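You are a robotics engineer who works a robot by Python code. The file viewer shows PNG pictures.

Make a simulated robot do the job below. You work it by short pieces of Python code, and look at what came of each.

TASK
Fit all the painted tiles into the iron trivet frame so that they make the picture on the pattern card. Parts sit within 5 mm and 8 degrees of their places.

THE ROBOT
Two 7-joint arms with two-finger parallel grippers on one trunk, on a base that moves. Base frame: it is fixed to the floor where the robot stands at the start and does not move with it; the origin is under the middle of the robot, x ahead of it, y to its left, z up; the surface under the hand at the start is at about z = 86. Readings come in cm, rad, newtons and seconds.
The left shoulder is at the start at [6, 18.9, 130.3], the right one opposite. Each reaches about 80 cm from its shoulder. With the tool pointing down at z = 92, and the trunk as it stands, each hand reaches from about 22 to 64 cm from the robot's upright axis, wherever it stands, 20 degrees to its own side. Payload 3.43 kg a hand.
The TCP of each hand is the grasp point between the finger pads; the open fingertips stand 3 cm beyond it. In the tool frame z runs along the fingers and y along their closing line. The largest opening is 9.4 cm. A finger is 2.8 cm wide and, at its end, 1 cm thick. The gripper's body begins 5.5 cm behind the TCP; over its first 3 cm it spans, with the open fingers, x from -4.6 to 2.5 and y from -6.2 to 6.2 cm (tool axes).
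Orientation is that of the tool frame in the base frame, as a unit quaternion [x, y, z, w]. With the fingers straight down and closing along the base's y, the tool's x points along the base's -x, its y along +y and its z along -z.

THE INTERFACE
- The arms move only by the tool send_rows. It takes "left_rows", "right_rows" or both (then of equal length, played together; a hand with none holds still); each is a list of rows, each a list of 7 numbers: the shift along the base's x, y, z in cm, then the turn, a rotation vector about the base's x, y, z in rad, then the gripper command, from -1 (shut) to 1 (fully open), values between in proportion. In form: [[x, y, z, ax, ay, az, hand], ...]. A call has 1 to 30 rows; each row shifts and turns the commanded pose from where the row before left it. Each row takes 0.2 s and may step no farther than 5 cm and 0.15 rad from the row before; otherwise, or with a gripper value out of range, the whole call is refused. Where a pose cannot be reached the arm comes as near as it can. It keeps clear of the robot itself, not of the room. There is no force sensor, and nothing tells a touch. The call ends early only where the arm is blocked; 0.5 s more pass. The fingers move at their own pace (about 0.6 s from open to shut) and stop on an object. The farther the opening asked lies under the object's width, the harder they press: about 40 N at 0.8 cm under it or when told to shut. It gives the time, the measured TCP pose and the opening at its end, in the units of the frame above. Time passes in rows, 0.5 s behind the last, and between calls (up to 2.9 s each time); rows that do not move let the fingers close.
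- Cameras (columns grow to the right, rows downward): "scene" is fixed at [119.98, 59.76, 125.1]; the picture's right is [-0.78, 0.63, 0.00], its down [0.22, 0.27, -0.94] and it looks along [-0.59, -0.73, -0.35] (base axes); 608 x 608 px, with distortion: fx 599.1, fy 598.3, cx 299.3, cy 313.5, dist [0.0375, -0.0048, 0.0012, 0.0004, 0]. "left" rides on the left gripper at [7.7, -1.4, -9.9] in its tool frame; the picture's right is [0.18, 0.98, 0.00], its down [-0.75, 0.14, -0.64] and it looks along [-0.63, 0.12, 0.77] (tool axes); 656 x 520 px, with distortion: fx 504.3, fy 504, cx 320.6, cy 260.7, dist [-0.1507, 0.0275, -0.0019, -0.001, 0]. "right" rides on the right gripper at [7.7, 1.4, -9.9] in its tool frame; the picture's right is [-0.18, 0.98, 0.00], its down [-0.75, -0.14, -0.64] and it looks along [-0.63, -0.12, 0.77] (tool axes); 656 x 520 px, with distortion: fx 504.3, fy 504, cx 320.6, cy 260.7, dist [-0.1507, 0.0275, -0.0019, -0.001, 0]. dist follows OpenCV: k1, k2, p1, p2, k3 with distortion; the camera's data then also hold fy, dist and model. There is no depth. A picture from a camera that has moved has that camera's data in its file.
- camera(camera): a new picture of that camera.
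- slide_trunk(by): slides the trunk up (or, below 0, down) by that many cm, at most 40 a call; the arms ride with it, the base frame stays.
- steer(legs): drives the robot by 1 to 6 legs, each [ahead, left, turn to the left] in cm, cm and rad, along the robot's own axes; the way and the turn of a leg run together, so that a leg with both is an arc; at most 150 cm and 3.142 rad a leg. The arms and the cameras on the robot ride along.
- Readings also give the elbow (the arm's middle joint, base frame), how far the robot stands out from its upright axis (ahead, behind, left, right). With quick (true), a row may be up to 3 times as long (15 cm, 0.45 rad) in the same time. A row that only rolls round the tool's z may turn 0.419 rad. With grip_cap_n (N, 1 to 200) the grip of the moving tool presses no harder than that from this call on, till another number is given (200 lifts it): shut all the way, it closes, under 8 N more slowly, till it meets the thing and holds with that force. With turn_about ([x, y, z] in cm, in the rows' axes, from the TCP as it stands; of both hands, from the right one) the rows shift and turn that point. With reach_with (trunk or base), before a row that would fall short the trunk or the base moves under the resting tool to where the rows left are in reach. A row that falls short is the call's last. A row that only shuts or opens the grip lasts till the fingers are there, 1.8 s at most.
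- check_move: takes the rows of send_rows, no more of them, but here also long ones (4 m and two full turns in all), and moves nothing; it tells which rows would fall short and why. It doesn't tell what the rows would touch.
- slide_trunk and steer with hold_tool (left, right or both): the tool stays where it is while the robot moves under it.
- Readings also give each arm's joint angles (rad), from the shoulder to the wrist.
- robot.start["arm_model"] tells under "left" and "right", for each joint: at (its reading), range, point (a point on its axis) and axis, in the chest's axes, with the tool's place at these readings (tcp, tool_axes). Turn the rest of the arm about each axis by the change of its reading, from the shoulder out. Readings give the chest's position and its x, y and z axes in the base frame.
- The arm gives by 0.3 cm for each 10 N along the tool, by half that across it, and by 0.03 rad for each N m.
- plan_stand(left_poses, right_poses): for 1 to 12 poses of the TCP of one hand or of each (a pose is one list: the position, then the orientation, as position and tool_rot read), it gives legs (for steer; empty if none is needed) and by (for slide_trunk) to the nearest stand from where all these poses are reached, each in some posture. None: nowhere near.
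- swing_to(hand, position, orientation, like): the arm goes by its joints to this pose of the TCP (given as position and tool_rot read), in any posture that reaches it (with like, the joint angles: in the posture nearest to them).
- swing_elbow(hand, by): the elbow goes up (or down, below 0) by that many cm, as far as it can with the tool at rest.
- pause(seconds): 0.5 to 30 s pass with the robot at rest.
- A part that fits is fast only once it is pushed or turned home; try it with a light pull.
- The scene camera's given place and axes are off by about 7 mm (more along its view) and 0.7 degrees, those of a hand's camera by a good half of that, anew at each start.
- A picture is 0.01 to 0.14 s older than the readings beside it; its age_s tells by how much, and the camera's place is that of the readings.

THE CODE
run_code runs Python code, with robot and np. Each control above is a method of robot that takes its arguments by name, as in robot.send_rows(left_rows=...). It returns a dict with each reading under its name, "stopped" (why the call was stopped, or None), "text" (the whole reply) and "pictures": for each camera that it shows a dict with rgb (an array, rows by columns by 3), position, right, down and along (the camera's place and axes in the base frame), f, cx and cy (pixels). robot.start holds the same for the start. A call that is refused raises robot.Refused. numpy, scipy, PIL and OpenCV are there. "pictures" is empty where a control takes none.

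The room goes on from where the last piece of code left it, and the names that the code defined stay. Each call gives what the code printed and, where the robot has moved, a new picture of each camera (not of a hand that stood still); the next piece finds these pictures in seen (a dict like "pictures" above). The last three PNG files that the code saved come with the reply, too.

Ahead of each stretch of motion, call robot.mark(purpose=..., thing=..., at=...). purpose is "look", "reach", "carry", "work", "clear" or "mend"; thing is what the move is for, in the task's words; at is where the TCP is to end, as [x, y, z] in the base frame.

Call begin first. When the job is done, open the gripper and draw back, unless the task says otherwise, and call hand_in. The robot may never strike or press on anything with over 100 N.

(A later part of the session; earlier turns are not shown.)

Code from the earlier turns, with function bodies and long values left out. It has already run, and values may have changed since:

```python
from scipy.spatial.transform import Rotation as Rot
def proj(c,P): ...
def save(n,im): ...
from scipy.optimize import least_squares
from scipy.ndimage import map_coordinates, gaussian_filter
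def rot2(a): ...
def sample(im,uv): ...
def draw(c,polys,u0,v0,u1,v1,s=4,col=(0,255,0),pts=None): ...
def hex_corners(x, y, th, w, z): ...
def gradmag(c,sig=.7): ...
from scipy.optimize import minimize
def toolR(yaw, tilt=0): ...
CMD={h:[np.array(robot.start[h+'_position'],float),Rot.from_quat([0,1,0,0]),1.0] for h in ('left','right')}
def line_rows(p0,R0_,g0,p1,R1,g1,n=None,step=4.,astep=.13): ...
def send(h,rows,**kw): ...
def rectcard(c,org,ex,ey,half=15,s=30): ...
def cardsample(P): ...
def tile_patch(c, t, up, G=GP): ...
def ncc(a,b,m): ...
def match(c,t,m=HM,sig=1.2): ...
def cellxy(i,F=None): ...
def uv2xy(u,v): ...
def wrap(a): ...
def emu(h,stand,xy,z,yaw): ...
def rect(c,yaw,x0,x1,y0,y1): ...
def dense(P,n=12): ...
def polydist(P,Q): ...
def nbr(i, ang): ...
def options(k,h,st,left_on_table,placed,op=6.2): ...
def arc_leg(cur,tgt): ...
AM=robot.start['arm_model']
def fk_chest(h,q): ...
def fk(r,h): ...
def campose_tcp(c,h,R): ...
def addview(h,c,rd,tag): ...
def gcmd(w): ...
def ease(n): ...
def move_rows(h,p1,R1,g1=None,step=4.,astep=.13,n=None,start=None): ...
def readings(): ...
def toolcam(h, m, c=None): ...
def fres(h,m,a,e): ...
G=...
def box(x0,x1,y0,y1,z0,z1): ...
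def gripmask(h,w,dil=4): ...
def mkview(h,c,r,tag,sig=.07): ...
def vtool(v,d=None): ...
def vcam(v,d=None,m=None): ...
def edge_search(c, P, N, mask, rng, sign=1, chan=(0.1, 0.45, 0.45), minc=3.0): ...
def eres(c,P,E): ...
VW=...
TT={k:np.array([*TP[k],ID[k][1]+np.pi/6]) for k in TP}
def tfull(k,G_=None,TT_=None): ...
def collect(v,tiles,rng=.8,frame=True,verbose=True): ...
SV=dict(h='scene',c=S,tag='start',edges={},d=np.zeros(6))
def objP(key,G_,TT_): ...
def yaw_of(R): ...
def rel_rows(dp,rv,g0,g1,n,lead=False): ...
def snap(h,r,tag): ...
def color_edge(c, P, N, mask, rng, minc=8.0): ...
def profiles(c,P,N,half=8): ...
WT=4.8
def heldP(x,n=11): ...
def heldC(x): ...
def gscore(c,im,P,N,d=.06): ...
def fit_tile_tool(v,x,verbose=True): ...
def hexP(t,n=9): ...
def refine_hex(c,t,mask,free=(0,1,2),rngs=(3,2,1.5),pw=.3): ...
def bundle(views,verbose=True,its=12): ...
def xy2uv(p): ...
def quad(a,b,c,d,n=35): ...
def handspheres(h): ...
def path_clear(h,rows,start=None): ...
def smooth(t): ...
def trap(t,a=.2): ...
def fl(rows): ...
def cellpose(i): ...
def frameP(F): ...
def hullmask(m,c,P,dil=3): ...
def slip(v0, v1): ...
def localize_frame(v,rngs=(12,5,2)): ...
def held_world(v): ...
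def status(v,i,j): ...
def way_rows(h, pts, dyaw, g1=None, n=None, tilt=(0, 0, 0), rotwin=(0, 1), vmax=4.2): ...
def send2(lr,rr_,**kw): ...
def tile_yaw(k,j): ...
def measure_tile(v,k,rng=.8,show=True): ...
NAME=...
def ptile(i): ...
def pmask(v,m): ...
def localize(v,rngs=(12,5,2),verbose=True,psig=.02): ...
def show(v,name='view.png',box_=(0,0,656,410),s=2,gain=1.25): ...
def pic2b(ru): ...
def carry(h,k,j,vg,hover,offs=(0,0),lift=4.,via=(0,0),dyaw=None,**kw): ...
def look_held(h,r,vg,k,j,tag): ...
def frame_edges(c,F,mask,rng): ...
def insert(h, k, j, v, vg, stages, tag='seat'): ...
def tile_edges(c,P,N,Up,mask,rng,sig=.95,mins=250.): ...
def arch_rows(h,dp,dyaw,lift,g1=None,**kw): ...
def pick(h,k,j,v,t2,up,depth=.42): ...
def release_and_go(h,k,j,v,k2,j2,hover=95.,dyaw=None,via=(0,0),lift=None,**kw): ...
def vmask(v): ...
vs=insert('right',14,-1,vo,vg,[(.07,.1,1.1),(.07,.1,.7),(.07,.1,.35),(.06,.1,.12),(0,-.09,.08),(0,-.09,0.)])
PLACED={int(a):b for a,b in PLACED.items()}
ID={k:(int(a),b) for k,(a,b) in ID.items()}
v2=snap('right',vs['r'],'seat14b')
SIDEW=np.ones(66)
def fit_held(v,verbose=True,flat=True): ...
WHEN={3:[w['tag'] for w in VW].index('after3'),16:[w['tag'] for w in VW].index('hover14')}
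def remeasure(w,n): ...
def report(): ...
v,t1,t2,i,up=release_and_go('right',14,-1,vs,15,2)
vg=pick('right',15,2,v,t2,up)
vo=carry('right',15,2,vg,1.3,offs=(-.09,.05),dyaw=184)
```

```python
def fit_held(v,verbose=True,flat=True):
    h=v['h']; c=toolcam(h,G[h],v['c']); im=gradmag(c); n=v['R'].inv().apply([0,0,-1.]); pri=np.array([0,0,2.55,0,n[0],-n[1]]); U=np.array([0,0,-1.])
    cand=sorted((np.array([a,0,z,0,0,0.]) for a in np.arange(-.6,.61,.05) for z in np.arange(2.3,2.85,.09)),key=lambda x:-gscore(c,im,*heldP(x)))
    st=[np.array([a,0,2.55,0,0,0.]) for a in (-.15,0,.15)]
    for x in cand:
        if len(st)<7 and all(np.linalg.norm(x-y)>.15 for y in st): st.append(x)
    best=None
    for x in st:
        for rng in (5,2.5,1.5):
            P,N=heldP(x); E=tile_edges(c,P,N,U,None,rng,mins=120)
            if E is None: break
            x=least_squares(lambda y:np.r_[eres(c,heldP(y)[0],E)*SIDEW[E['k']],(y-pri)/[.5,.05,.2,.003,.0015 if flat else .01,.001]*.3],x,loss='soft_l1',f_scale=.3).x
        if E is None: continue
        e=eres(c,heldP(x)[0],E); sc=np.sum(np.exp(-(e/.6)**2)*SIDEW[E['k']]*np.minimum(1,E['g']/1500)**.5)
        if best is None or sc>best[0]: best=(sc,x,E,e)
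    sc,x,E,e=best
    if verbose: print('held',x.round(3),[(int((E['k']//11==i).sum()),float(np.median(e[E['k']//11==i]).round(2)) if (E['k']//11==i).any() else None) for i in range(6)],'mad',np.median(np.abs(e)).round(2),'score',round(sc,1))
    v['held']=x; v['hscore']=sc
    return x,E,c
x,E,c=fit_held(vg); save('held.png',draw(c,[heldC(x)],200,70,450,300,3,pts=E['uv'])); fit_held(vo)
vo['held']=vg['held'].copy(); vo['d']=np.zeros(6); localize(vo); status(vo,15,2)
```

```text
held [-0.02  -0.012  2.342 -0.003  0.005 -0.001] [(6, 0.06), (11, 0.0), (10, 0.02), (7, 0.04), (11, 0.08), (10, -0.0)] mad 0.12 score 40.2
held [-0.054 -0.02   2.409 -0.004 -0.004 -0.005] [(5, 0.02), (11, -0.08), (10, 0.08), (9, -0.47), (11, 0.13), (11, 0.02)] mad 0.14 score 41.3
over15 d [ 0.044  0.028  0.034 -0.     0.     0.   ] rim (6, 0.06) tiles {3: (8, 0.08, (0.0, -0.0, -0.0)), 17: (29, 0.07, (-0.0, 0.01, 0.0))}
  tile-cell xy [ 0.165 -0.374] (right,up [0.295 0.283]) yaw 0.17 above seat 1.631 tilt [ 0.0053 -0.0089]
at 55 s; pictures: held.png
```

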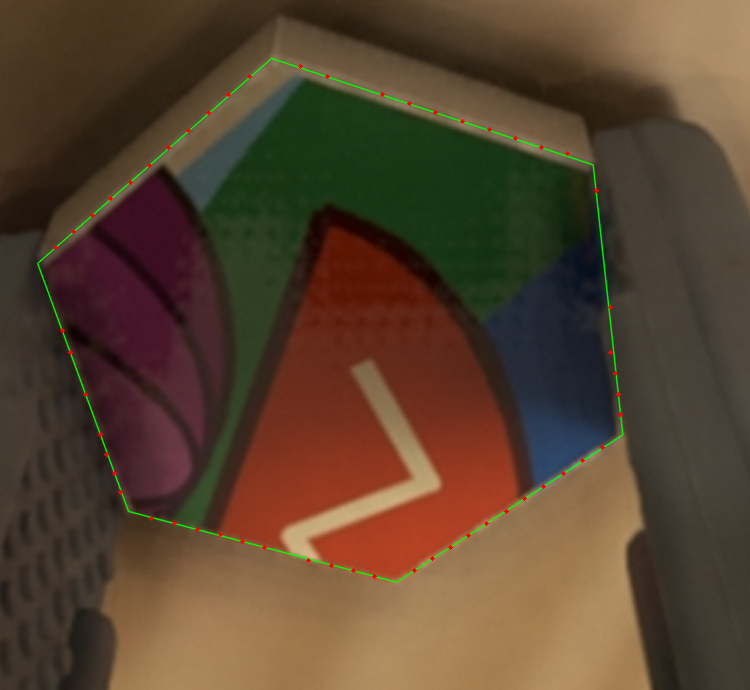

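```python
gq=np.arange(-2.7,2.701,.04); QX,QY=np.meshgrid(gq,gq); QQ=np.stack([QX,QY,0*QX],-1)
QM=np.all([QQ[...,:2]@[np.cos(a),np.sin(a)]<2.12 for a in np.pi/2+np.arange(6)*np.pi/3],0)
def texfeat(p):
    l=gaussian_filter(np.sqrt(p+10),(1.1,1.1,0)); g=np.concatenate(np.gradient(l,axis=(0,1)),-1)[QM]
    n=np.linalg.norm(g,axis=1,keepdims=True); return g*(n/(n*n+.12**2))**.5*np.minimum(1,n/.08)
def tex_held(vh,t2,up,j,v,x0):
    Rg=toolR(up+j*np.pi/3).as_matrix(); ref=texfeat(sample(vh['c']['rgb'].astype(float),proj(vh['cam0'],QQ@Rg.T+t2[[0,1,4]])))
    c=toolcam(v['h'],G[v['h']],v['c']); im=v['c']['rgb'].astype(float)
    def cost(y):
        R=Rot.from_rotvec([x0[5],x0[4],y[3]/3]).as_matrix(); f=texfeat(sample(im,proj(c,QQ@R.T+y[:3]))); return -(f*ref).sum()/np.sqrt((f*f).sum()*(ref*ref).sum())
    y0=np.r_[x0[:3],x0[3]*3]; sim=np.array([[0,0,0,0],[.03,0,0,0],[0,.03,0,0],[-.04,0,.07,0],[0,0,0,.03]])
    s=minimize(cost,y0,method='Nelder-Mead',options=dict(initial_simplex=y0+sim,xatol=.002,fatol=1e-5)); return np.r_[s.x[:3],s.x[3]/3,x0[4:]],-s.fun
v['cam0']=vcam(v)
for w in (vg,vo): y,q=tex_held(v,t2,up,2,w,vg['held']); print(y.round(3),q)
# the two earlier right-hand tiles, for comparison
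for k,j in ((16,-1),(14,-1)):
    wh=[w for w in VW if w['tag']==f'hover{k}'][0]; wg=[w for w in VW if w['tag']==f'grip{k}'][0]; wo=[w for w in VW if w['tag']==f'over{k}'][0]
    wh['cam0']=vcam(wh); tt=tfull(k); tt[3]=WT; tt,_,_=refine_hex(wh['cam0'],tt,vmask(wh),free=(0,1,2,4)); old=wg['held'].copy(),wo['held'].copy()
    for w in (wg,wo): x,_,_=fit_held(w); y,q=tex_held(wh,tt,tt[2]-np.pi/6,j,w,x); print(k,'tex',y.round(3),round(q,2))
    wg['held'],wo['held']=old
```

```text
[-0.022 -0.009  2.345 -0.002  0.005 -0.001] 0.8866981956108972
[-0.037 -0.013  2.369 -0.002  0.005 -0.001] 0.8779046371036004
held [ 0.045 -0.021  2.462 -0.001  0.003 -0.002] [(10, -0.33), (11, -0.0), (11, 0.15), (11, -0.12), (11, -0.05), (11, -0.06)] mad 0.19 score 40.4
16 tex [ 0.07  -0.007  2.44  -0.001  0.003 -0.002] 0.86
held [ 0.052 -0.018  2.472 -0.002  0.002 -0.003] [(11, -0.12), (11, -0.13), (11, 0.1), (7, -0.41), (11, -0.01), (11, 0.14)] mad 0.17 score 41.8
16 tex [ 0.071 -0.01   2.448 -0.002  0.002 -0.003] 0.84
held [-0.015 -0.012  2.632 -0.    -0.001  0.004] [(11, -0.36), (11, -0.0), (11, 0.04), (10, -0.43), (11, 0.01), (8, 0.03)] mad 0.13 score 42.1
14 tex [-0.028 -0.013  2.652  0.001 -0.001  0.004] 0.88
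held [-0.016 -0.015  2.634 -0.002  0.002 -0.003] [(11, -0.34), (11, 0.09), (11, -0.01), (9, -0.57), (11, 0.11), (11, -0.11)] mad 0.15 score 42.1
14 tex [-0.024 -0.012  2.655 -0.     0.002 -0.003] 0.87
at 55 s; pictures: none, as the robot has not moved
```

```python
def held_best(vh,t2,up,j,w):
    x,E,c=fit_held(w); vh['cam0']=vh.get('cam0') or vcam(vh); y,q=tex_held(vh,t2,up,j,w,x); print('  tex',y.round(3),round(q,2))
    w['held']=(x+y)/2 if (q>.6 and np.abs(x-y)[:3].max()<.1) else x; w['hdiff']=np.abs(x-y)[:3].max()
    return w['held'],E,c
def pick(h,k,j,v,t2,up,depth=.42):
    p,R=vtool(v); z=t2[4]; v['cam0']=vcam(v)
    assert abs(z-G['tile'][1])<.35
    tgt=np.array([t2[0],t2[1],z-depth+3]); dp=tgt-p; rv=(toolR(up+j*np.pi/3)*R.inv()).as_rotvec(); print('pick',dp.round(2),rv.round(3),'hover fk-cmd',(v['pf']-CMD[h][0]).round(2))
    assert np.linalg.norm(rv)<.3 and np.linalg.norm(dp[:2])<2
    robot.mark(purpose='reach',thing=NAME[k],at=[float(a) for a in tgt]); g=CMD[h][2]
    r=send(h,rel_rows(dp,rv,g,g,4,True)+[[0,0,0,0,0,0,-1]],grip_cap_n=15)
    vg=snap(h,r,f'grip{k}'); x,E,c=held_best(v,t2,up,j,vg); print('fk moved',(vg['pf']-v['pf']).round(2))
    save('held.png',draw(c,[heldC(x)],200,70,450,300,3,pts=E['uv']))
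    assert 4.6<vg['w']<4.9 and abs(x[0])<.4 and 2.3<x[2]<2.8 and vg['hdiff']<.1, 'grip not as planned'
    return vg
held_best(v,t2,up,2,vg); vo['held']=vg['held'].copy()
vs=insert('right',15,2,vo,vg,[(-.05,.09,1.3),(-.11,.06,.85),(-.11,.06,.4),(-.1,.06,.14),(.06,-.035,.1),(.06,-.035,.02)])
```

```text
held [-0.02  -0.012  2.342 -0.003  0.005 -0.001] [(6, 0.06), (11, 0.0), (10, 0.02), (7, 0.04), (11, 0.08), (10, -0.0)] mad 0.12 score 40.2
  tex [-0.022 -0.009  2.345 -0.002  0.005 -0.001] 0.89
  tile-cell xy [ 0.163 -0.373] (right,up [0.295 0.281]) yaw 0.13 above seat 1.629 tilt [ 0.0053 -0.0089]
right t 56.9 stopped None pos [ 61.59 -27.56  90.35] err [0.05 0.1  0.03] rot err [-0.004 -0.002  0.003] w 4.75 pics []
slip (array([-0.04, -0.03]), np.float64(0.89))
seat15 d [ 0.025 -0.036  0.057  0.    -0.    -0.   ] rim (5, 0.03) tiles {3: (6, 0.18, (-0.0, -0.0, 0.0)), 17: (18, 0.09, (0.0, 0.0, 0.0))}
  tile-cell xy [-0.027  0.02 ] (right,up [-0.01  -0.033]) yaw 0.15 above seat 0.058 tilt [ 0.0038 -0.0094]
  commanded [-0.217  0.328 -1.609] moved [-0.191  0.393 -1.571] fk [-0.197  0.359 -1.606]
at 57 s; pictures: scene, right, view.png
```

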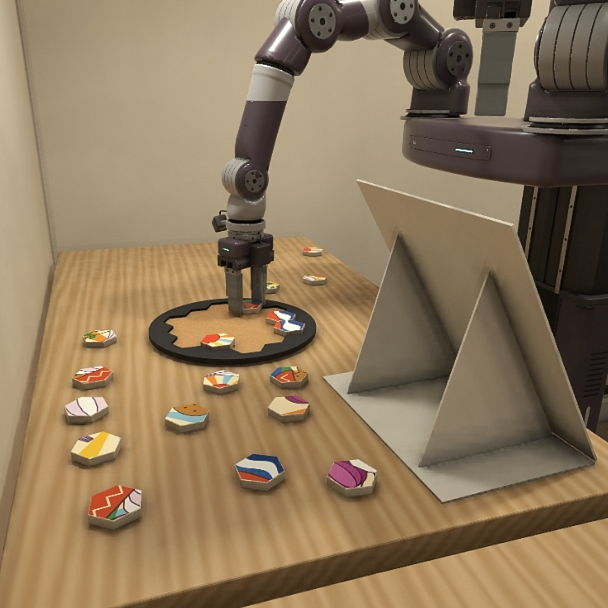

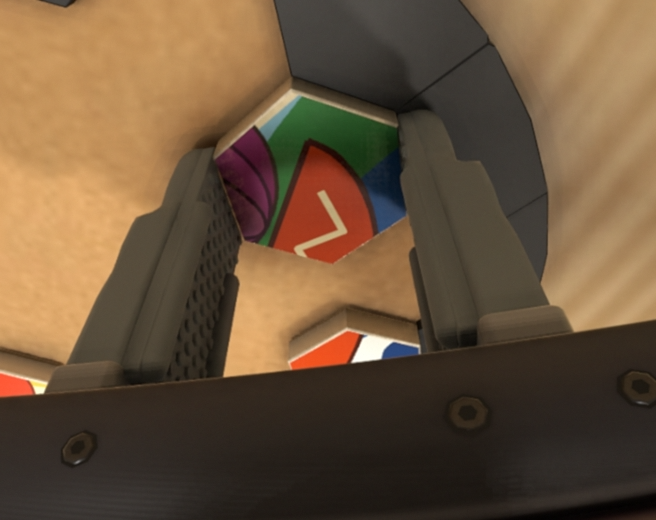

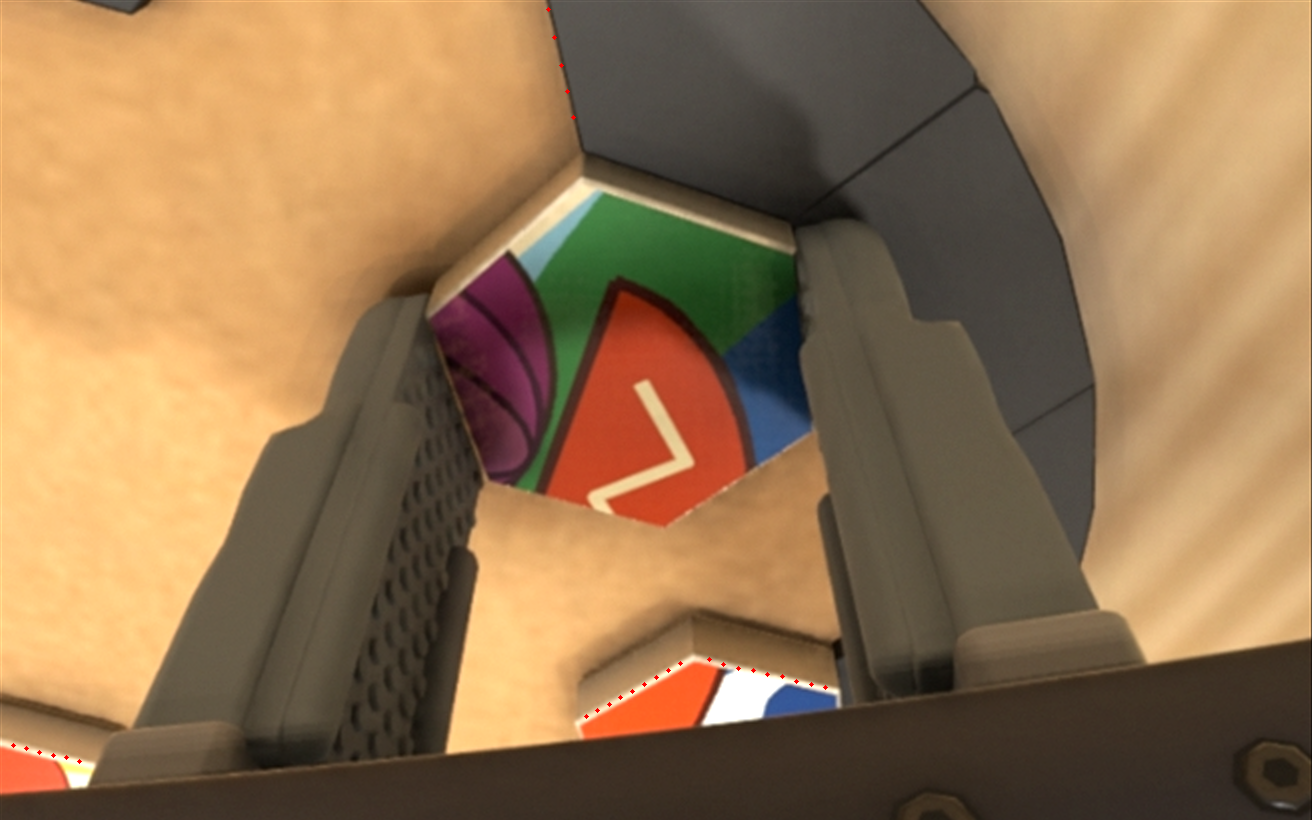

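```python
v,t1,t2,i,up=release_and_go('right',15,2,vs,13,0); WHEN[15]=len(VW)-1
assert i==6 and abs(wrap(up-tile_yaw(13,0)))<.2
vg=pick('right',13,0,v,t2,up)
vo=carry('right',13,0,vg,1.3,offs=(-.09,-.05),lift=4.5)
```

```text
go 11 rows, turn -28.0 clear (6.2, 28.5) every row is in reach
right t 58.0 stopped None pos [ 61.51 -27.63  91.14] err [-0.03  0.03  0.02] rot err [-0.004 -0.002  0.003] w 5.94 pics []
right t 60.5 stopped None pos [44.78 -2.74 95.25] err [-0.03 -0.06  0.32] rot err [-0.002  0.001 -0.005] w 5.94 pics []
t13 at [44.71 -2.56] moved [-0.03  0.06] mad 0.2 51 | free z [44.7  -2.58] 87.19 0.14 | match c 6 0.82 next 0.31 up 72.0 was 72.2
pick [ 0.07  0.02 -5.48] [ 0.003 -0.     0.003] hover fk-cmd [-0.2   0.16  0.38]
right t 63.4 stopped None pos [44.67 -2.62 89.67] err [-0.21  0.04  0.22] rot err [-0.004 -0.     0.002] w 4.75 pics []
held [ 0.018 -0.01   2.47  -0.002  0.001 -0.001] [(8, -0.0), (9, 0.01), (11, 0.02), (3, -0.44), (11, 0.06), (11, 0.05)] mad 0.17 score 36.3
  tex [ 0.035 -0.003  2.453 -0.004  0.001 -0.001] 0.94
fk moved [ 0.08  0.02 -5.62]
carry 15 rows, turn -93.0 clear (5.6, 20.6) every row is in reach
right t 67.4 stopped None pos [ 69.62 -30.54  91.45] err [-0.08 -0.01 -0.06] rot err [-0.001  0.003 -0.004] w 4.75 pics []
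slip (array([-0.13, -0.24]), np.float64(0.91))
over13 d [ 0.062 -0.096  0.031  0.     0.    -0.001] rim (35, 0.04) tiles {}
  tile-cell xy [ 0.079 -0.096] (right,up [0.063 0.107]) yaw -0.37 above seat 1.065 tilt [0.     0.0015]
at 67 s; pictures: scene, right, tile.png, held.png, view.png
```

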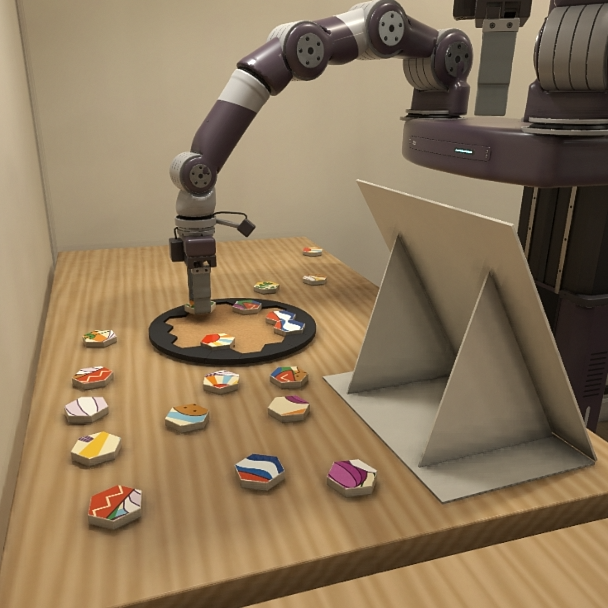

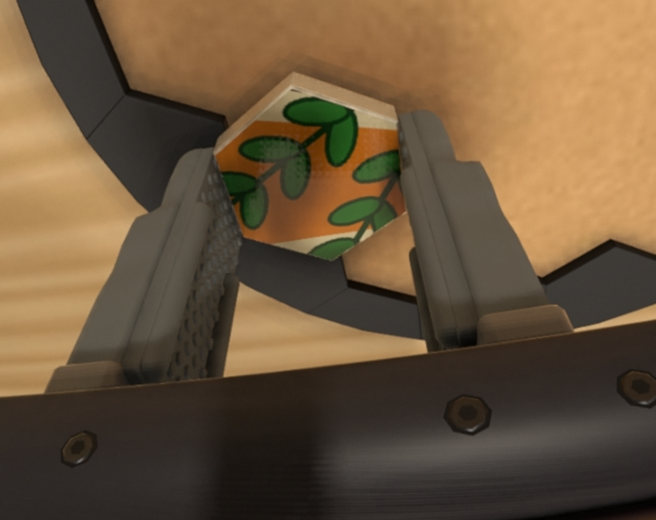

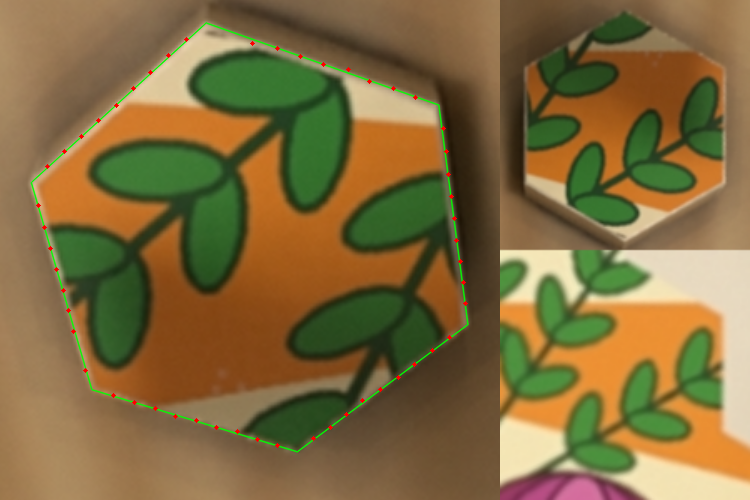

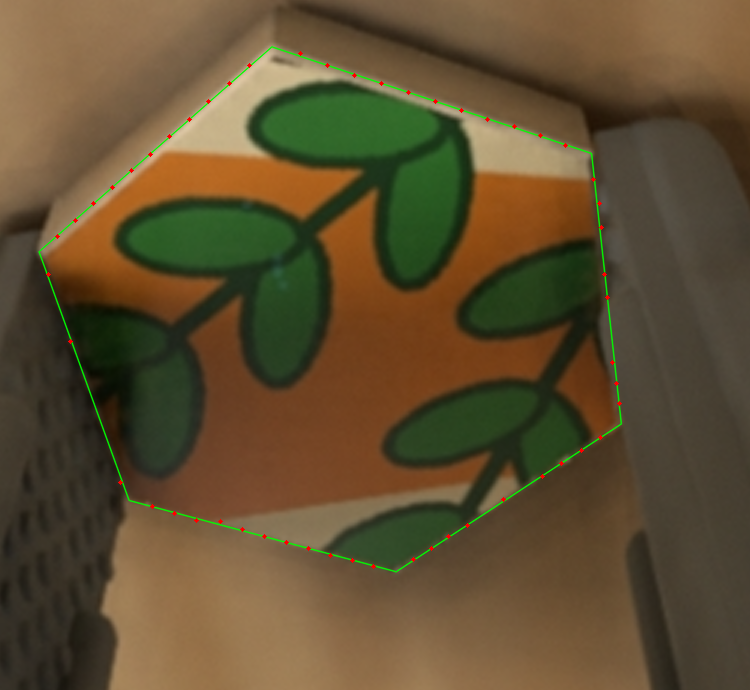

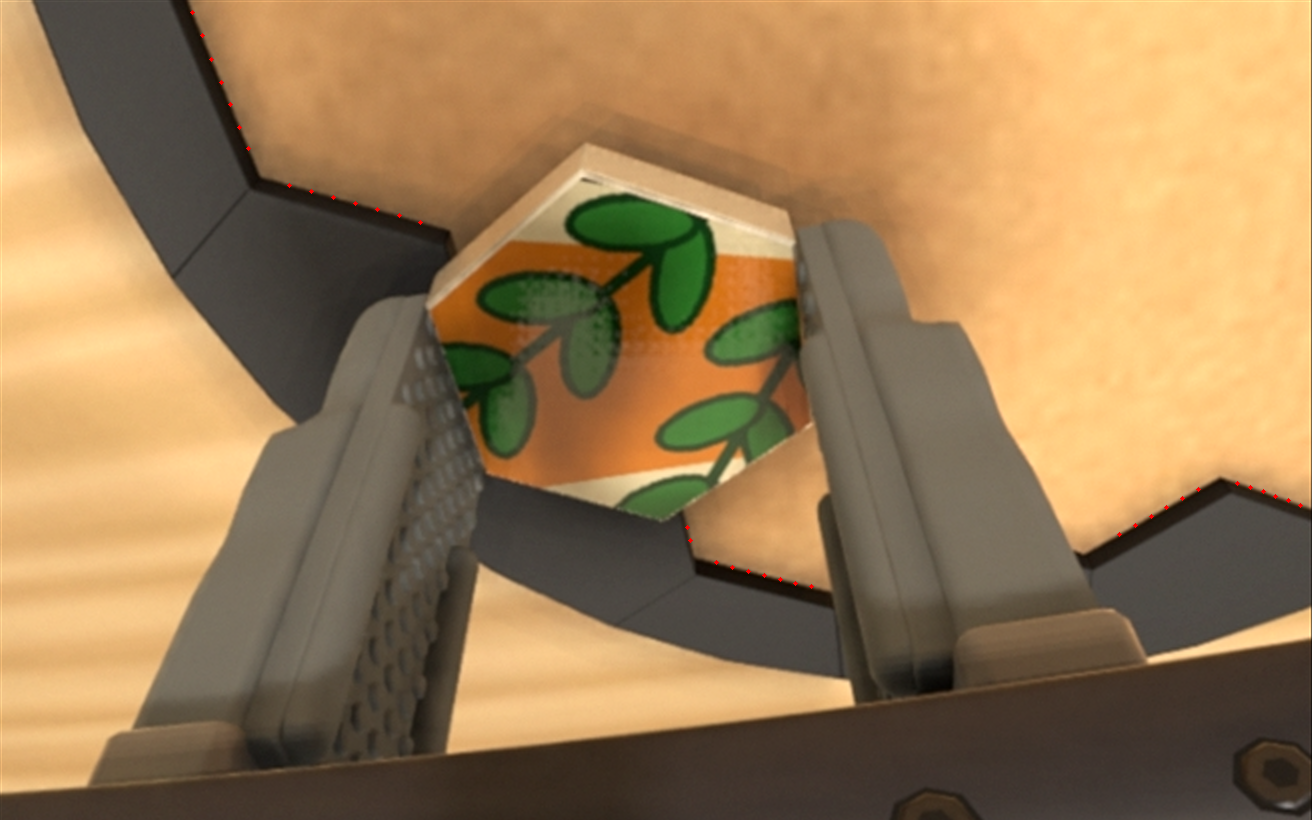

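```python
OFFS={}
def carry(h,k,j,vg,hover,offs=(0,0),lift=4.,via=(0,0),dyaw=None,**kw):
    i=ID[k][0]; p,R=vtool(vg); x=vg['held']; Rp=toolR(G['frame'][2]+j*np.pi/3+x[3])
    tgt=np.r_[cellpose(i)+pic2b(offs),G['ptop'][0]+hover]-Rp.apply(x[:3]); dy=wrap(yaw_of(Rp)-yaw_of(R))
    if dyaw is not None: dy+=2*np.pi*np.round((np.radians(dyaw)-dy)/(2*np.pi))
    tl=(Rp*(Rot.from_rotvec([0,0,dy])*R).inv()).as_rotvec()
    dp=tgt-(CMD[h][0]+OFFS[h]) if h in OFFS else tgt-p
    rows=arch_rows(h,dp,dy,lift,via=via,**kw); rows[-3][3]+=tl[0]*.4; rows[-3][4]+=tl[1]*.4
    if len(rows)<30: a=rows[-1][2]*.3; rows[-1][2]-=a; rows.append([0,0,a,0,0,0,rows[-1][6]])
    chk=robot.check_move(**{h+'_rows':fl(rows)})['text']; pc=path_clear(h,rows); print('carry',len(rows),'rows, turn',np.degrees(dy).round(),'clear',pc,chk)
    assert chk.startswith('every') and pc[0]>1.2 and pc[1]>-.3
    robot.mark(purpose='carry',thing=NAME[k],at=[float(a) for a in tgt])
    r=send(h,rows); v=look_held(h,r,vg,k,j,'over'); o=vtool(v)[0]-CMD[h][0]; OFFS[h]=o if h not in OFFS else (o+OFFS[h])/2
    return v
for w in VW:
    if w['h']=='right' and w['tag'][:4] in('over','seat'): print(w['tag'],(vtool(w)[0]-w['cmd'][0]).round(2),(w['pf']-w['cmd'][0]).round(2),(vtool(w)[1]*w['cmd'][1].inv()).as_rotvec().round(3))
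OFFS['right']=np.mean([vtool(w)[0]-w['cmd'][0] for w in VW if w['h']=='right' and w['tag'][:4]=='over'],0)
vs=insert('right',13,0,vo,vg,[(-.1,-.06,.9),(-.12,-.07,.6),(-.12,-.07,.3),(-.1,-.06,.14),(.085,.05,.1),(.085,.05,.02)])
```

```text
over16 [-0.14  0.11  0.12] [-0.25  0.16  0.19] [ 0.001  0.003 -0.002]
seat16 [-0.11  0.04  0.1 ] [-0.19  0.11  0.21] [0.    0.002 0.001]
over14 [-0.23  0.25 -0.03] [-0.19  0.19 -0.12] [-0.001  0.004 -0.002]
seat14 [-0.2   0.22  0.13] [-0.23  0.16  0.19] [-0.001 -0.001 -0.003]
over15 [-0.1   0.    0.03] [-0.16  0.    0.  ] [-0.002 -0.005 -0.002]
seat15 [-0.07  0.07  0.07] [-0.14  0.03  0.01] [-0.003 -0.003  0.001]
over13 [-0.12 -0.06  0.  ] [-0.22 -0.09  0.02] [-0.001  0.003 -0.004]
  tile-cell xy [ 0.079 -0.096] (right,up [0.063 0.107]) yaw -0.37 above seat 1.065 tilt [0.     0.0015]
right t 69.1 stopped None pos [ 69.59 -30.49  90.47] err [-0.05  0.04  0.01] rot err [ 0.007  0.004 -0.003] w 4.75 pics []
slip (array([-0.1 , -0.23]), np.float64(0.92))
seat13 d [ 0.055 -0.082  0.012 -0.001  0.    -0.001] rim (36, 0.07) tiles {}
  tile-cell xy [ 0.019 -0.037] (right,up [0.028 0.03 ]) yaw 0.12 above seat 0.078 tilt [-0.0014  0.0079]
  commanded [-0.061 -0.001 -1.045] moved [-0.06   0.059 -0.986] fk [-0.1    0.059 -0.985]
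at 69 s; pictures: scene, right, view.png
```

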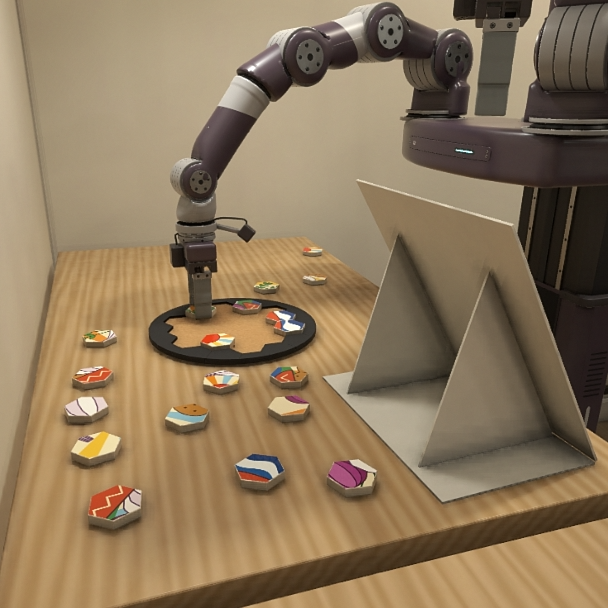

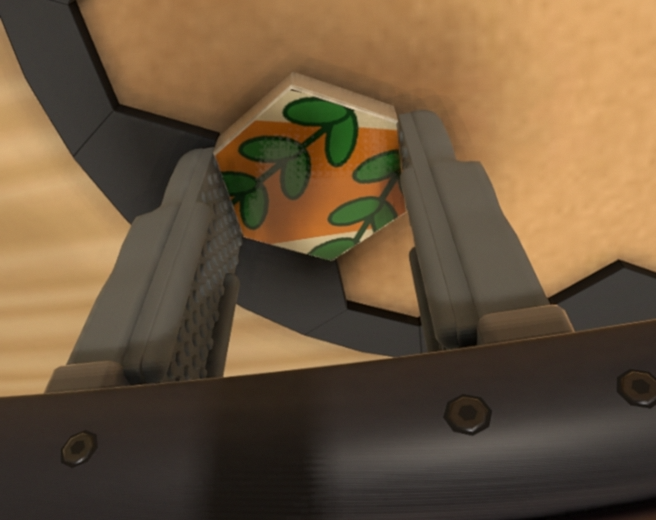

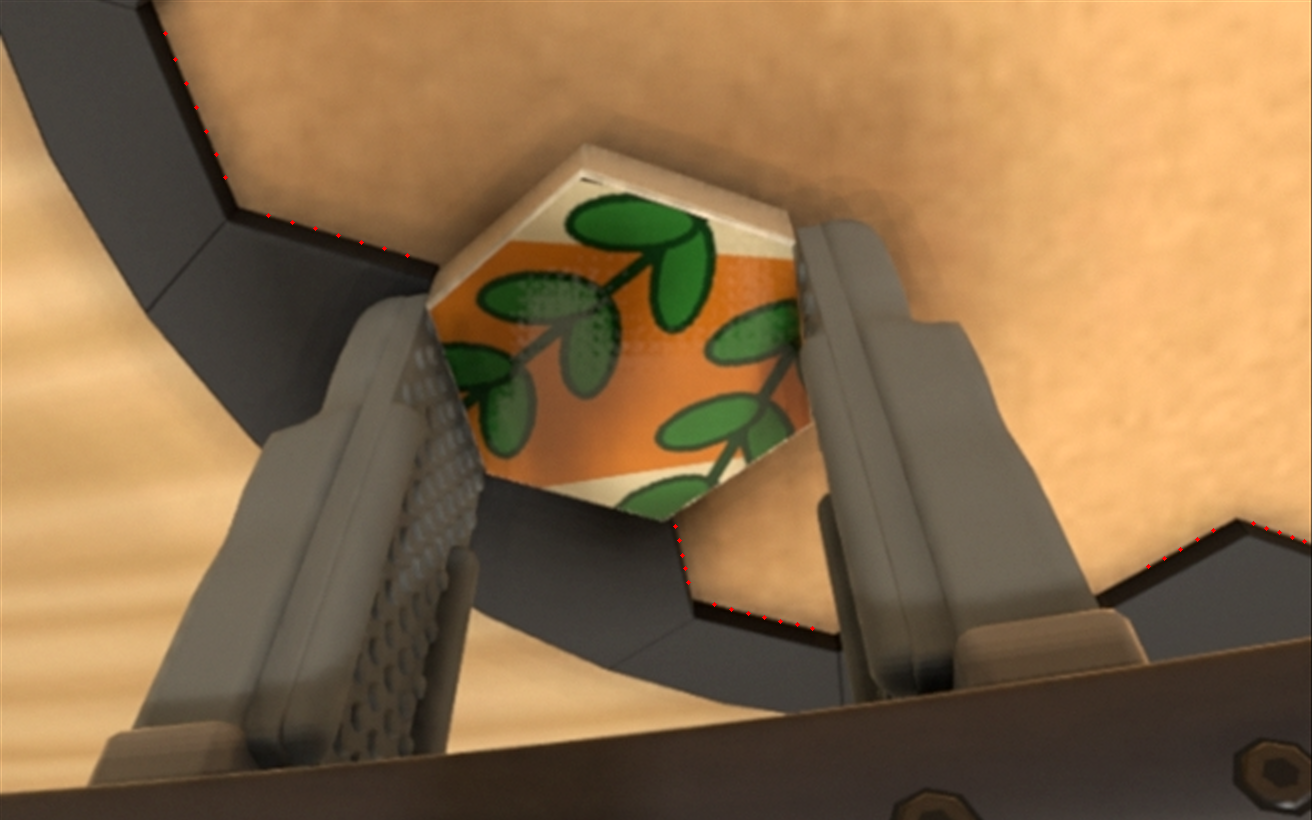

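```python
v,t1,t2,i,up=release_and_go('right',13,0,vs,17,-2); WHEN[6]=len(VW)-1
assert i==8 and abs(wrap(up-tile_yaw(17,0)))<.2
vg=pick('right',17,-2,v,t2,up)
vo=carry('right',17,-2,vg,1.5,offs=(.07,-.08),lift=4.5)
```

```text
go 12 rows, turn -4.0 clear (26.5, 20.7) every row is in reach
right t 70.2 stopped None pos [ 69.62 -30.43  91.31] err [-0.02  0.1   0.05] rot err [ 0.002 -0.003 -0.003] w 5.91 pics []
right t 72.9 stopped None pos [ 38.39 -35.5   94.95] err [-0.14 -0.09  0.01] rot err [ 0.003  0.004 -0.   ] w 5.91 pics []
t17 at [ 38.35 -35.39] moved [-0.07  0.04] mad 0.26 51 | free z [ 38.33 -35.38] 87.16 0.38 | match c 8 0.97 next 0.58 up 95.0 was 96.0
pick [ 0.04  0.07 -5.3 ] [ 0.    -0.001 -0.02 ] hover fk-cmd [-0.35 -0.17  0.19]
right t 75.6 stopped None pos [ 38.24 -35.46  89.73] err [-0.34 -0.12  0.09] rot err [0.002 0.    0.001] w 4.74 pics []
held [-0.084 -0.005  2.553 -0.002  0.002  0.001] [(5, 0.96), (9, -0.05), (10, 0.04), (3, -0.17), (11, 0.01), (11, 0.11)] mad 0.12 score 37.7
  tex [-0.039 -0.009  2.512  0.003  0.002  0.001] 0.92
fk moved [-0.07  0.06 -5.32]
carry 19 rows, turn -115.0 clear (14.6, 22.3) every row is in reach
right t 80.5 stopped None pos [ 69.71 -17.63  92.11] err [-0.06 -0.    0.12] rot err [-0.     0.002 -0.002] w 4.74 pics []
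slip (array([-0.02, -0.2 ]), np.float64(0.96))
over17 d [ 0.037 -0.074 -0.028  0.001  0.    -0.001] rim (18, 0.13) tiles {3: (25, 0.05, (-0.0, 0.0, 0.0)), 16: (12, 0.15, (-0.02, -0.01, 0.0)), 17: (14, 0.06, (-0.01, 0.0, -0.0)), 6: (15, 0.15, (-0.01, -0.0, 0.0))}
  tile-cell xy [ 0.022 -0.103] (right,up [0.09  0.056]) yaw -0.23 above seat 1.658 tilt [-0.0037  0.0006]
at 81 s; pictures: scene, right, tile.png, held.png, view.png
```

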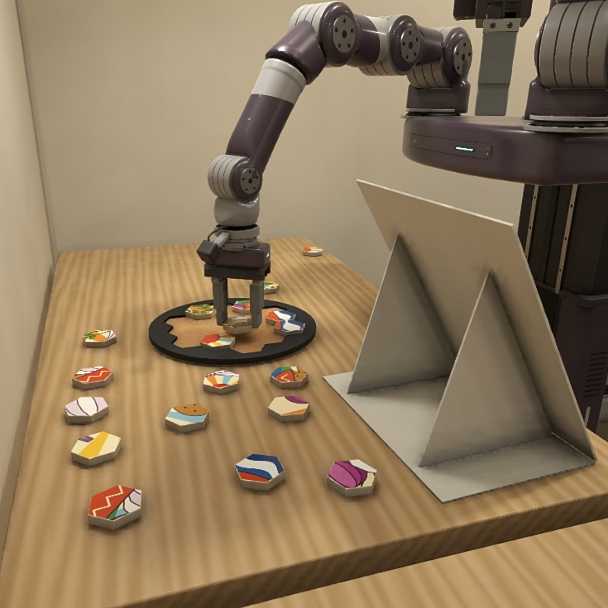

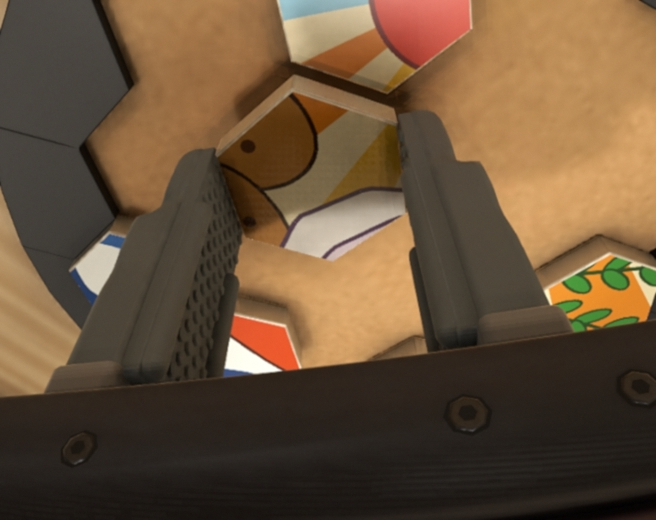

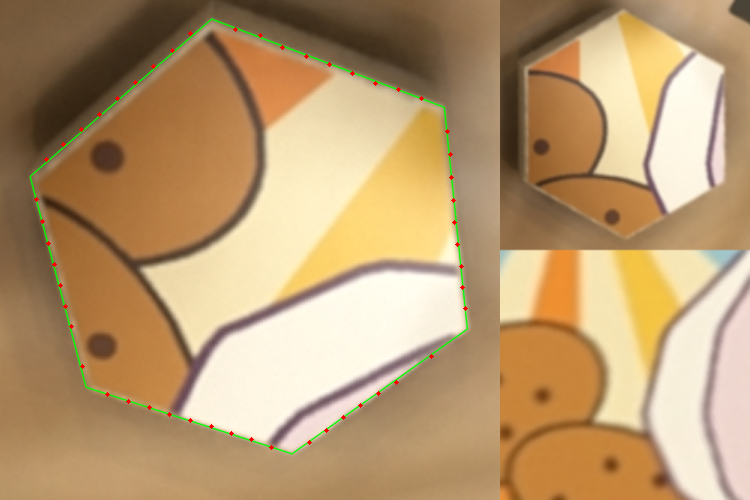

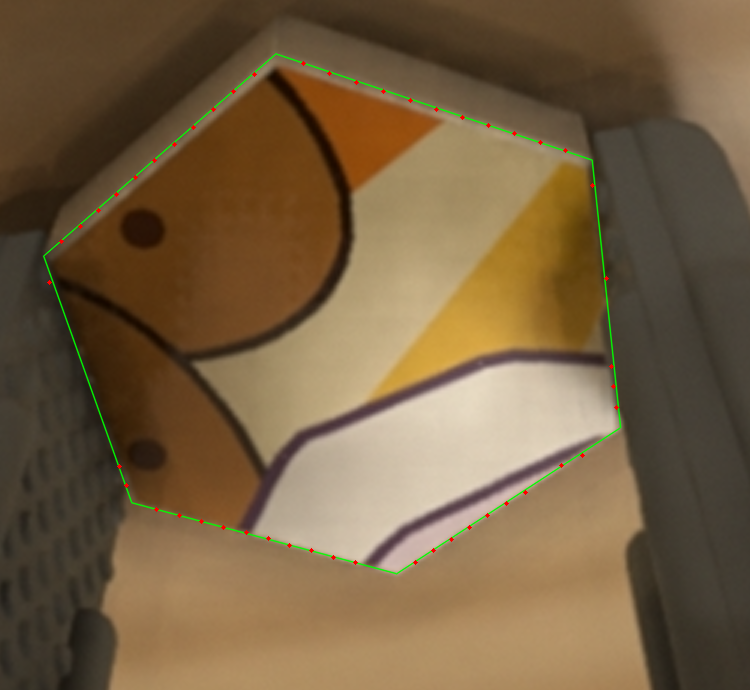

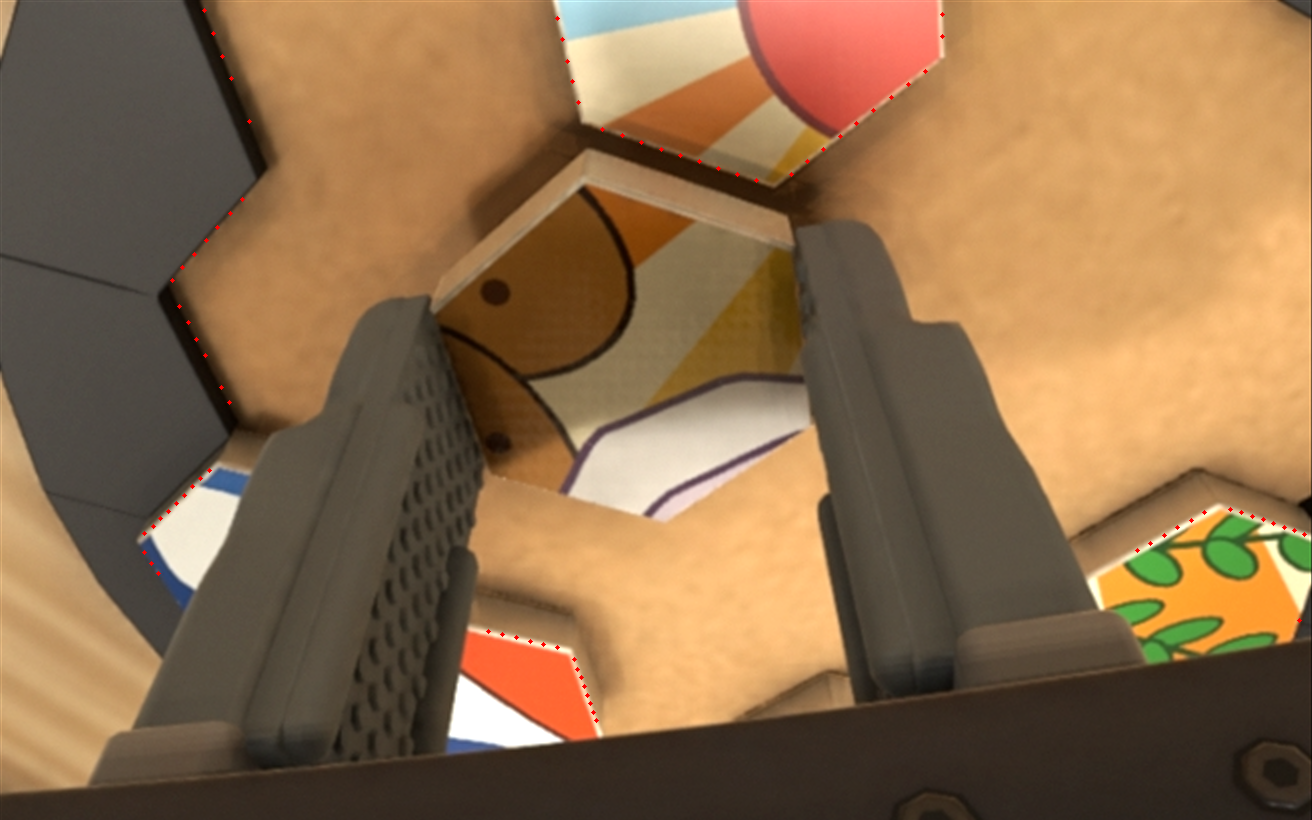

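```python
vs=insert('right',17,-2,vo,vg,[(.02,-.02,1.35),(.02,-.02,1.0),(.02,-.02,.6),(.02,-.02,.25),(.02,-.02,.04)])
```

```text
tile-cell xy [ 0.022 -0.103] (right,up [0.09  0.056]) yaw -0.23 above seat 1.658 tilt [-0.0037  0.0006]
right t 81.9 stopped None pos [ 69.63 -17.59  90.51] err [-0.09 -0.05  0.14] rot err [ 0.    -0.    -0.004] w 4.74 pics []
slip (array([-0.02, -0.2 ]), np.float64(0.96))
seat17 d [ 0.08  -0.072 -0.055  0.002 -0.    -0.001] rim (18, 0.16) tiles {3: (17, 0.23, (0.0, -0.0, 0.0)), 16: (10, 0.3, (-0.02, -0.01, 0.0)), 17: (7, 0.09, (-0.02, -0.0, 0.0)), 6: (10, 0.17, (-0.01, -0.0, 0.0))}
  tile-cell xy [-0.08  -0.067] (right,up [ 0.09  -0.052]) yaw -0.21 above seat 0.039 tilt [-0.0025  0.002 ]
  commanded [-0.047  0.091 -1.618] moved [-0.101  0.037 -1.619] fk [-0.109 -0.002 -1.657]
at 82 s; pictures: scene, right, view.png
```

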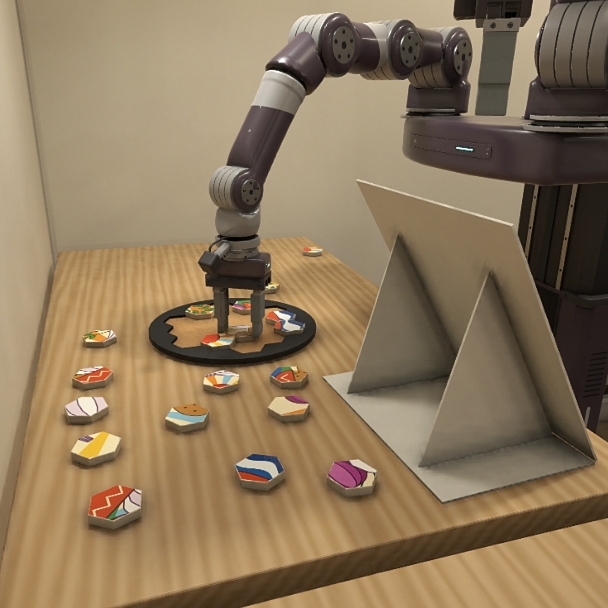

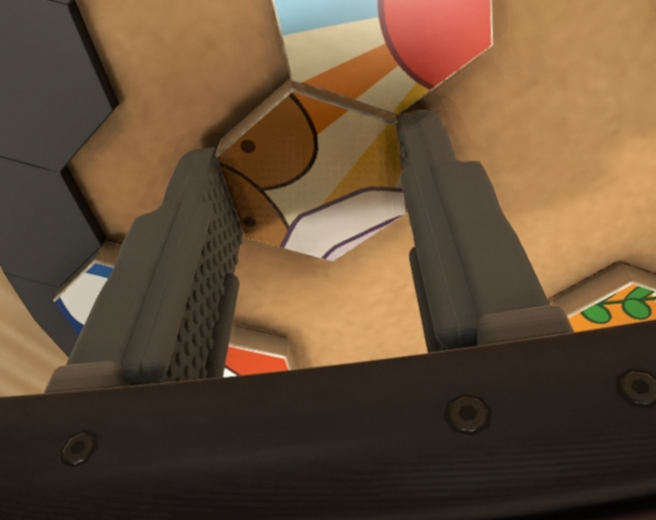

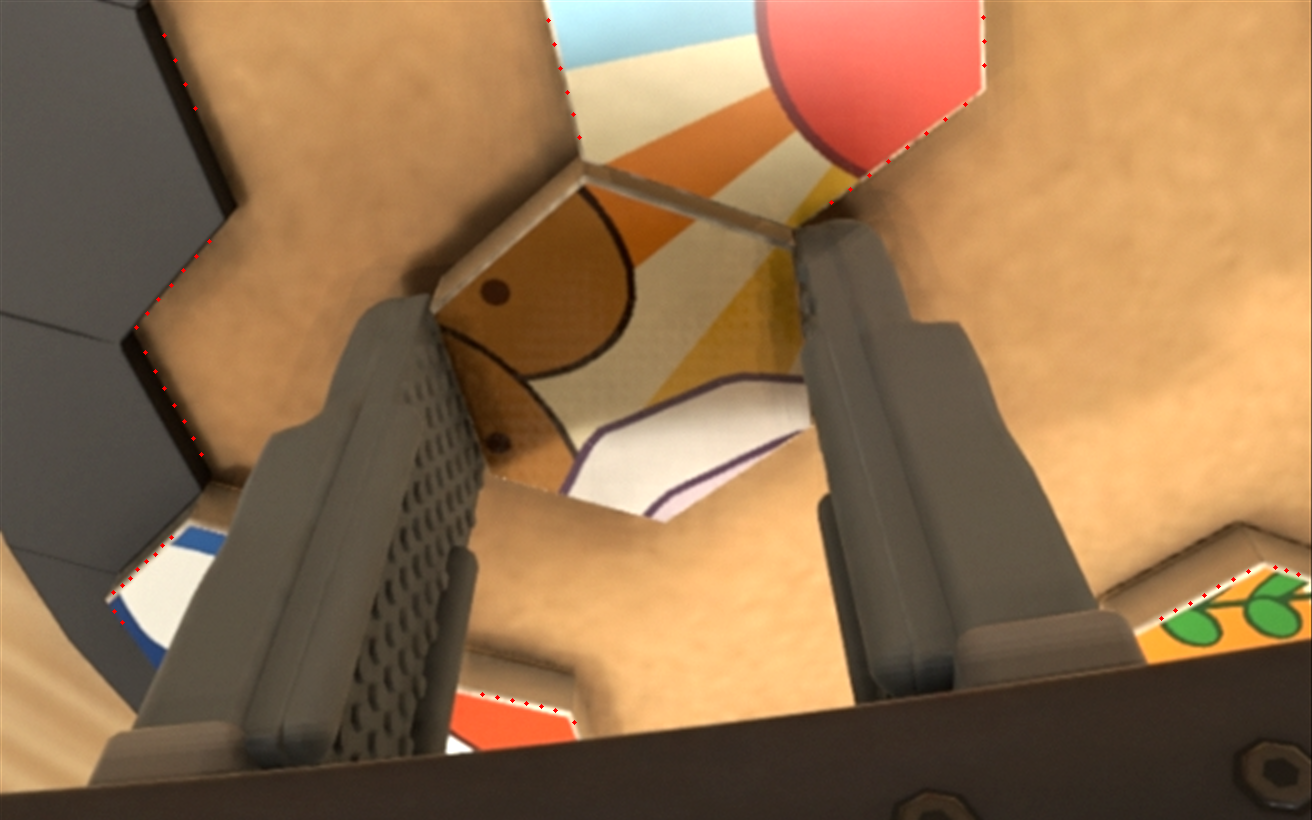

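```python
vs2=insert('right',17,-2,vs,vg,[(-.01,.005,.04)],tag='shift')
def dirs(v):
    sh=np.array(v['r']['chest position'])+np.array(v['r']['chest axes']).T@np.array(AM[v['h']]['point'][1]); d=v['p'][:2]-sh[:2]; n=np.linalg.norm(d); d/=n; return d,np.array([-d[1],d[0]]),n
for w in VW:
    if w.get('cmd') and w['tag'][:4] in('over','seat','shif','low3'):
        a,b,n=dirs(w); e=vtool(w)[0]-w['cmd'][0]; f=w['pf']-w['cmd'][0]; print(w['h'],w['tag'],'r',n.round(),'vision rad/tan/z',np.round([e[:2]@a,e[:2]@b,e[2]],2),'fk',np.round([f[:2]@a,f[:2]@b,f[2]],2),w['r'][w['h']+'_joint angles'],w['r']['chest position'])
```

```text
tile-cell xy [-0.08  -0.067] (right,up [ 0.09  -0.052]) yaw -0.21 above seat 0.039 tilt [-0.0025  0.002 ]
right t 82.3 stopped None pos [ 69.72 -17.44  90.47] err [-0.09  0.02  0.1 ] rot err [ 0.002  0.001 -0.004] w 4.74 pics []
slip (array([ 0.01, -0.2 ]), np.float64(0.96))
shift17 d [ 0.08  -0.077 -0.011  0.001 -0.001 -0.001] rim (17, 0.15) tiles {3: (16, 0.2, (0.0, -0.0, 0.0)), 16: (9, 0.37, (-0.03, -0.01, 0.0)), 17: (7, 0.08, (-0.02, -0.0, -0.0)), 6: (10, 0.2, (-0.01, -0.0, 0.0))}
  tile-cell xy [-0.03  0.03] (right,up [-0.018 -0.038]) yaw 0.27 above seat 0.038 tilt [-0.0028  0.002 ]
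  commanded [0.088 0.074 0.001] moved [ 0.05   0.096 -0.001] fk [ 0.008  0.136 -0.007]
left over3 r 51.0 vision rad/tan/z [-0.24 -0.01  0.01] fk [-0.23  0.02  0.23] [-0.258, 1.389, 0.098, 0.988, -0.005, 0.663, -1.824] [20.78, -2.6, 130.61]
left low3 r 51.0 vision rad/tan/z [-0.28  0.01  0.1 ] fk [-0.34 -0.    0.27] [-0.265, 1.422, 0.096, 0.963, -0.005, 0.66, -1.817] [20.79, -2.6, 130.61]
left seat3 r 51.0 vision rad/tan/z [-0.32 -0.04  0.19] fk [-0.41 -0.02  0.31] [-0.262, 1.426, 0.096, 0.958, -0.002, 0.661, -1.82] [20.76, -2.59, 130.61]
right over16 r 43.0 vision rad/tan/z [-0.12  0.13  0.12] fk [-0.22  0.2   0.19] [-0.531, 1.03, 0.497, 1.243, -0.003, 0.372, 1.569] [20.74, -2.34, 130.65]
right seat16 r 43.0 vision rad/tan/z [-0.1   0.06  0.1 ] fk [-0.17  0.14  0.21] [-0.534, 1.063, 0.497, 1.218, -0.005, 0.363, 1.576] [20.75, -2.38, 130.65]
right over14 r 40.0 vision rad/tan/z [-0.21  0.27 -0.03] fk [-0.17  0.2  -0.12] [-0.429, 0.963, 0.552, 1.321, 0.0, 0.307, 1.468] [20.76, -2.43, 130.44]
right seat14 r 40.0 vision rad/tan/z [-0.19  0.24  0.13] fk [-0.21  0.17  0.19] [-0.429, 0.991, 0.555, 1.304, -0.005, 0.288, 1.475] [20.79, -2.42, 130.61]
right over15 r 42.0 vision rad/tan/z [-0.1  -0.01  0.03] fk [-0.16 -0.02  0.  ] [-0.222, 1.014, 0.489, 1.285, -0.007, 0.346, -1.874] [20.76, -2.51, 130.59]
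right seat15 r 42.0 vision rad/tan/z [-0.08  0.06  0.07] fk [-0.14  0.02  0.01] [-0.23, 1.059, 0.492, 1.255, -0.009, 0.33, -1.864] [20.77, -2.5, 130.59]
right over13 r 51.0 vision rad/tan/z [-0.11 -0.08  0.  ] fk [-0.2  -0.13  0.02] [-0.19, 1.286, 0.318, 0.867, 0.002, 0.668, 0.188] [20.72, -2.51, 130.61]
right seat13 r 50.0 vision rad/tan/z [-0.11 -0.04  0.06] fk [-0.25 -0.08  0.08] [-0.188, 1.319, 0.311, 0.845, 0.012, 0.667, 0.169] [20.72, -2.49, 130.61]
right over17 r 50.0 vision rad/tan/z [-0.01  0.02  0.19] fk [-0.09  0.1   0.35] [-0.449, 1.485, -0.176, 1.229, -0.003, 0.606, 2.539] [20.77, -2.37, 131.03]
right seat17 r 50.0 vision rad/tan/z [-0.08 -0.04  0.19] fk [-0.16  0.01  0.31] [-0.449, 1.531, -0.171, 1.185, -0.002, 0.599, 2.539] [20.73, -2.37, 131.04]
right shift17 r 50.0 vision rad/tan/z [-0.11 -0.01  0.19] fk [-0.24  0.08  0.3 ] [-0.452, 1.532, -0.171, 1.182, -0.002, 0.602, 2.532] [20.73, -2.39, 131.03]
at 82 s; pictures: scene, view.png
```

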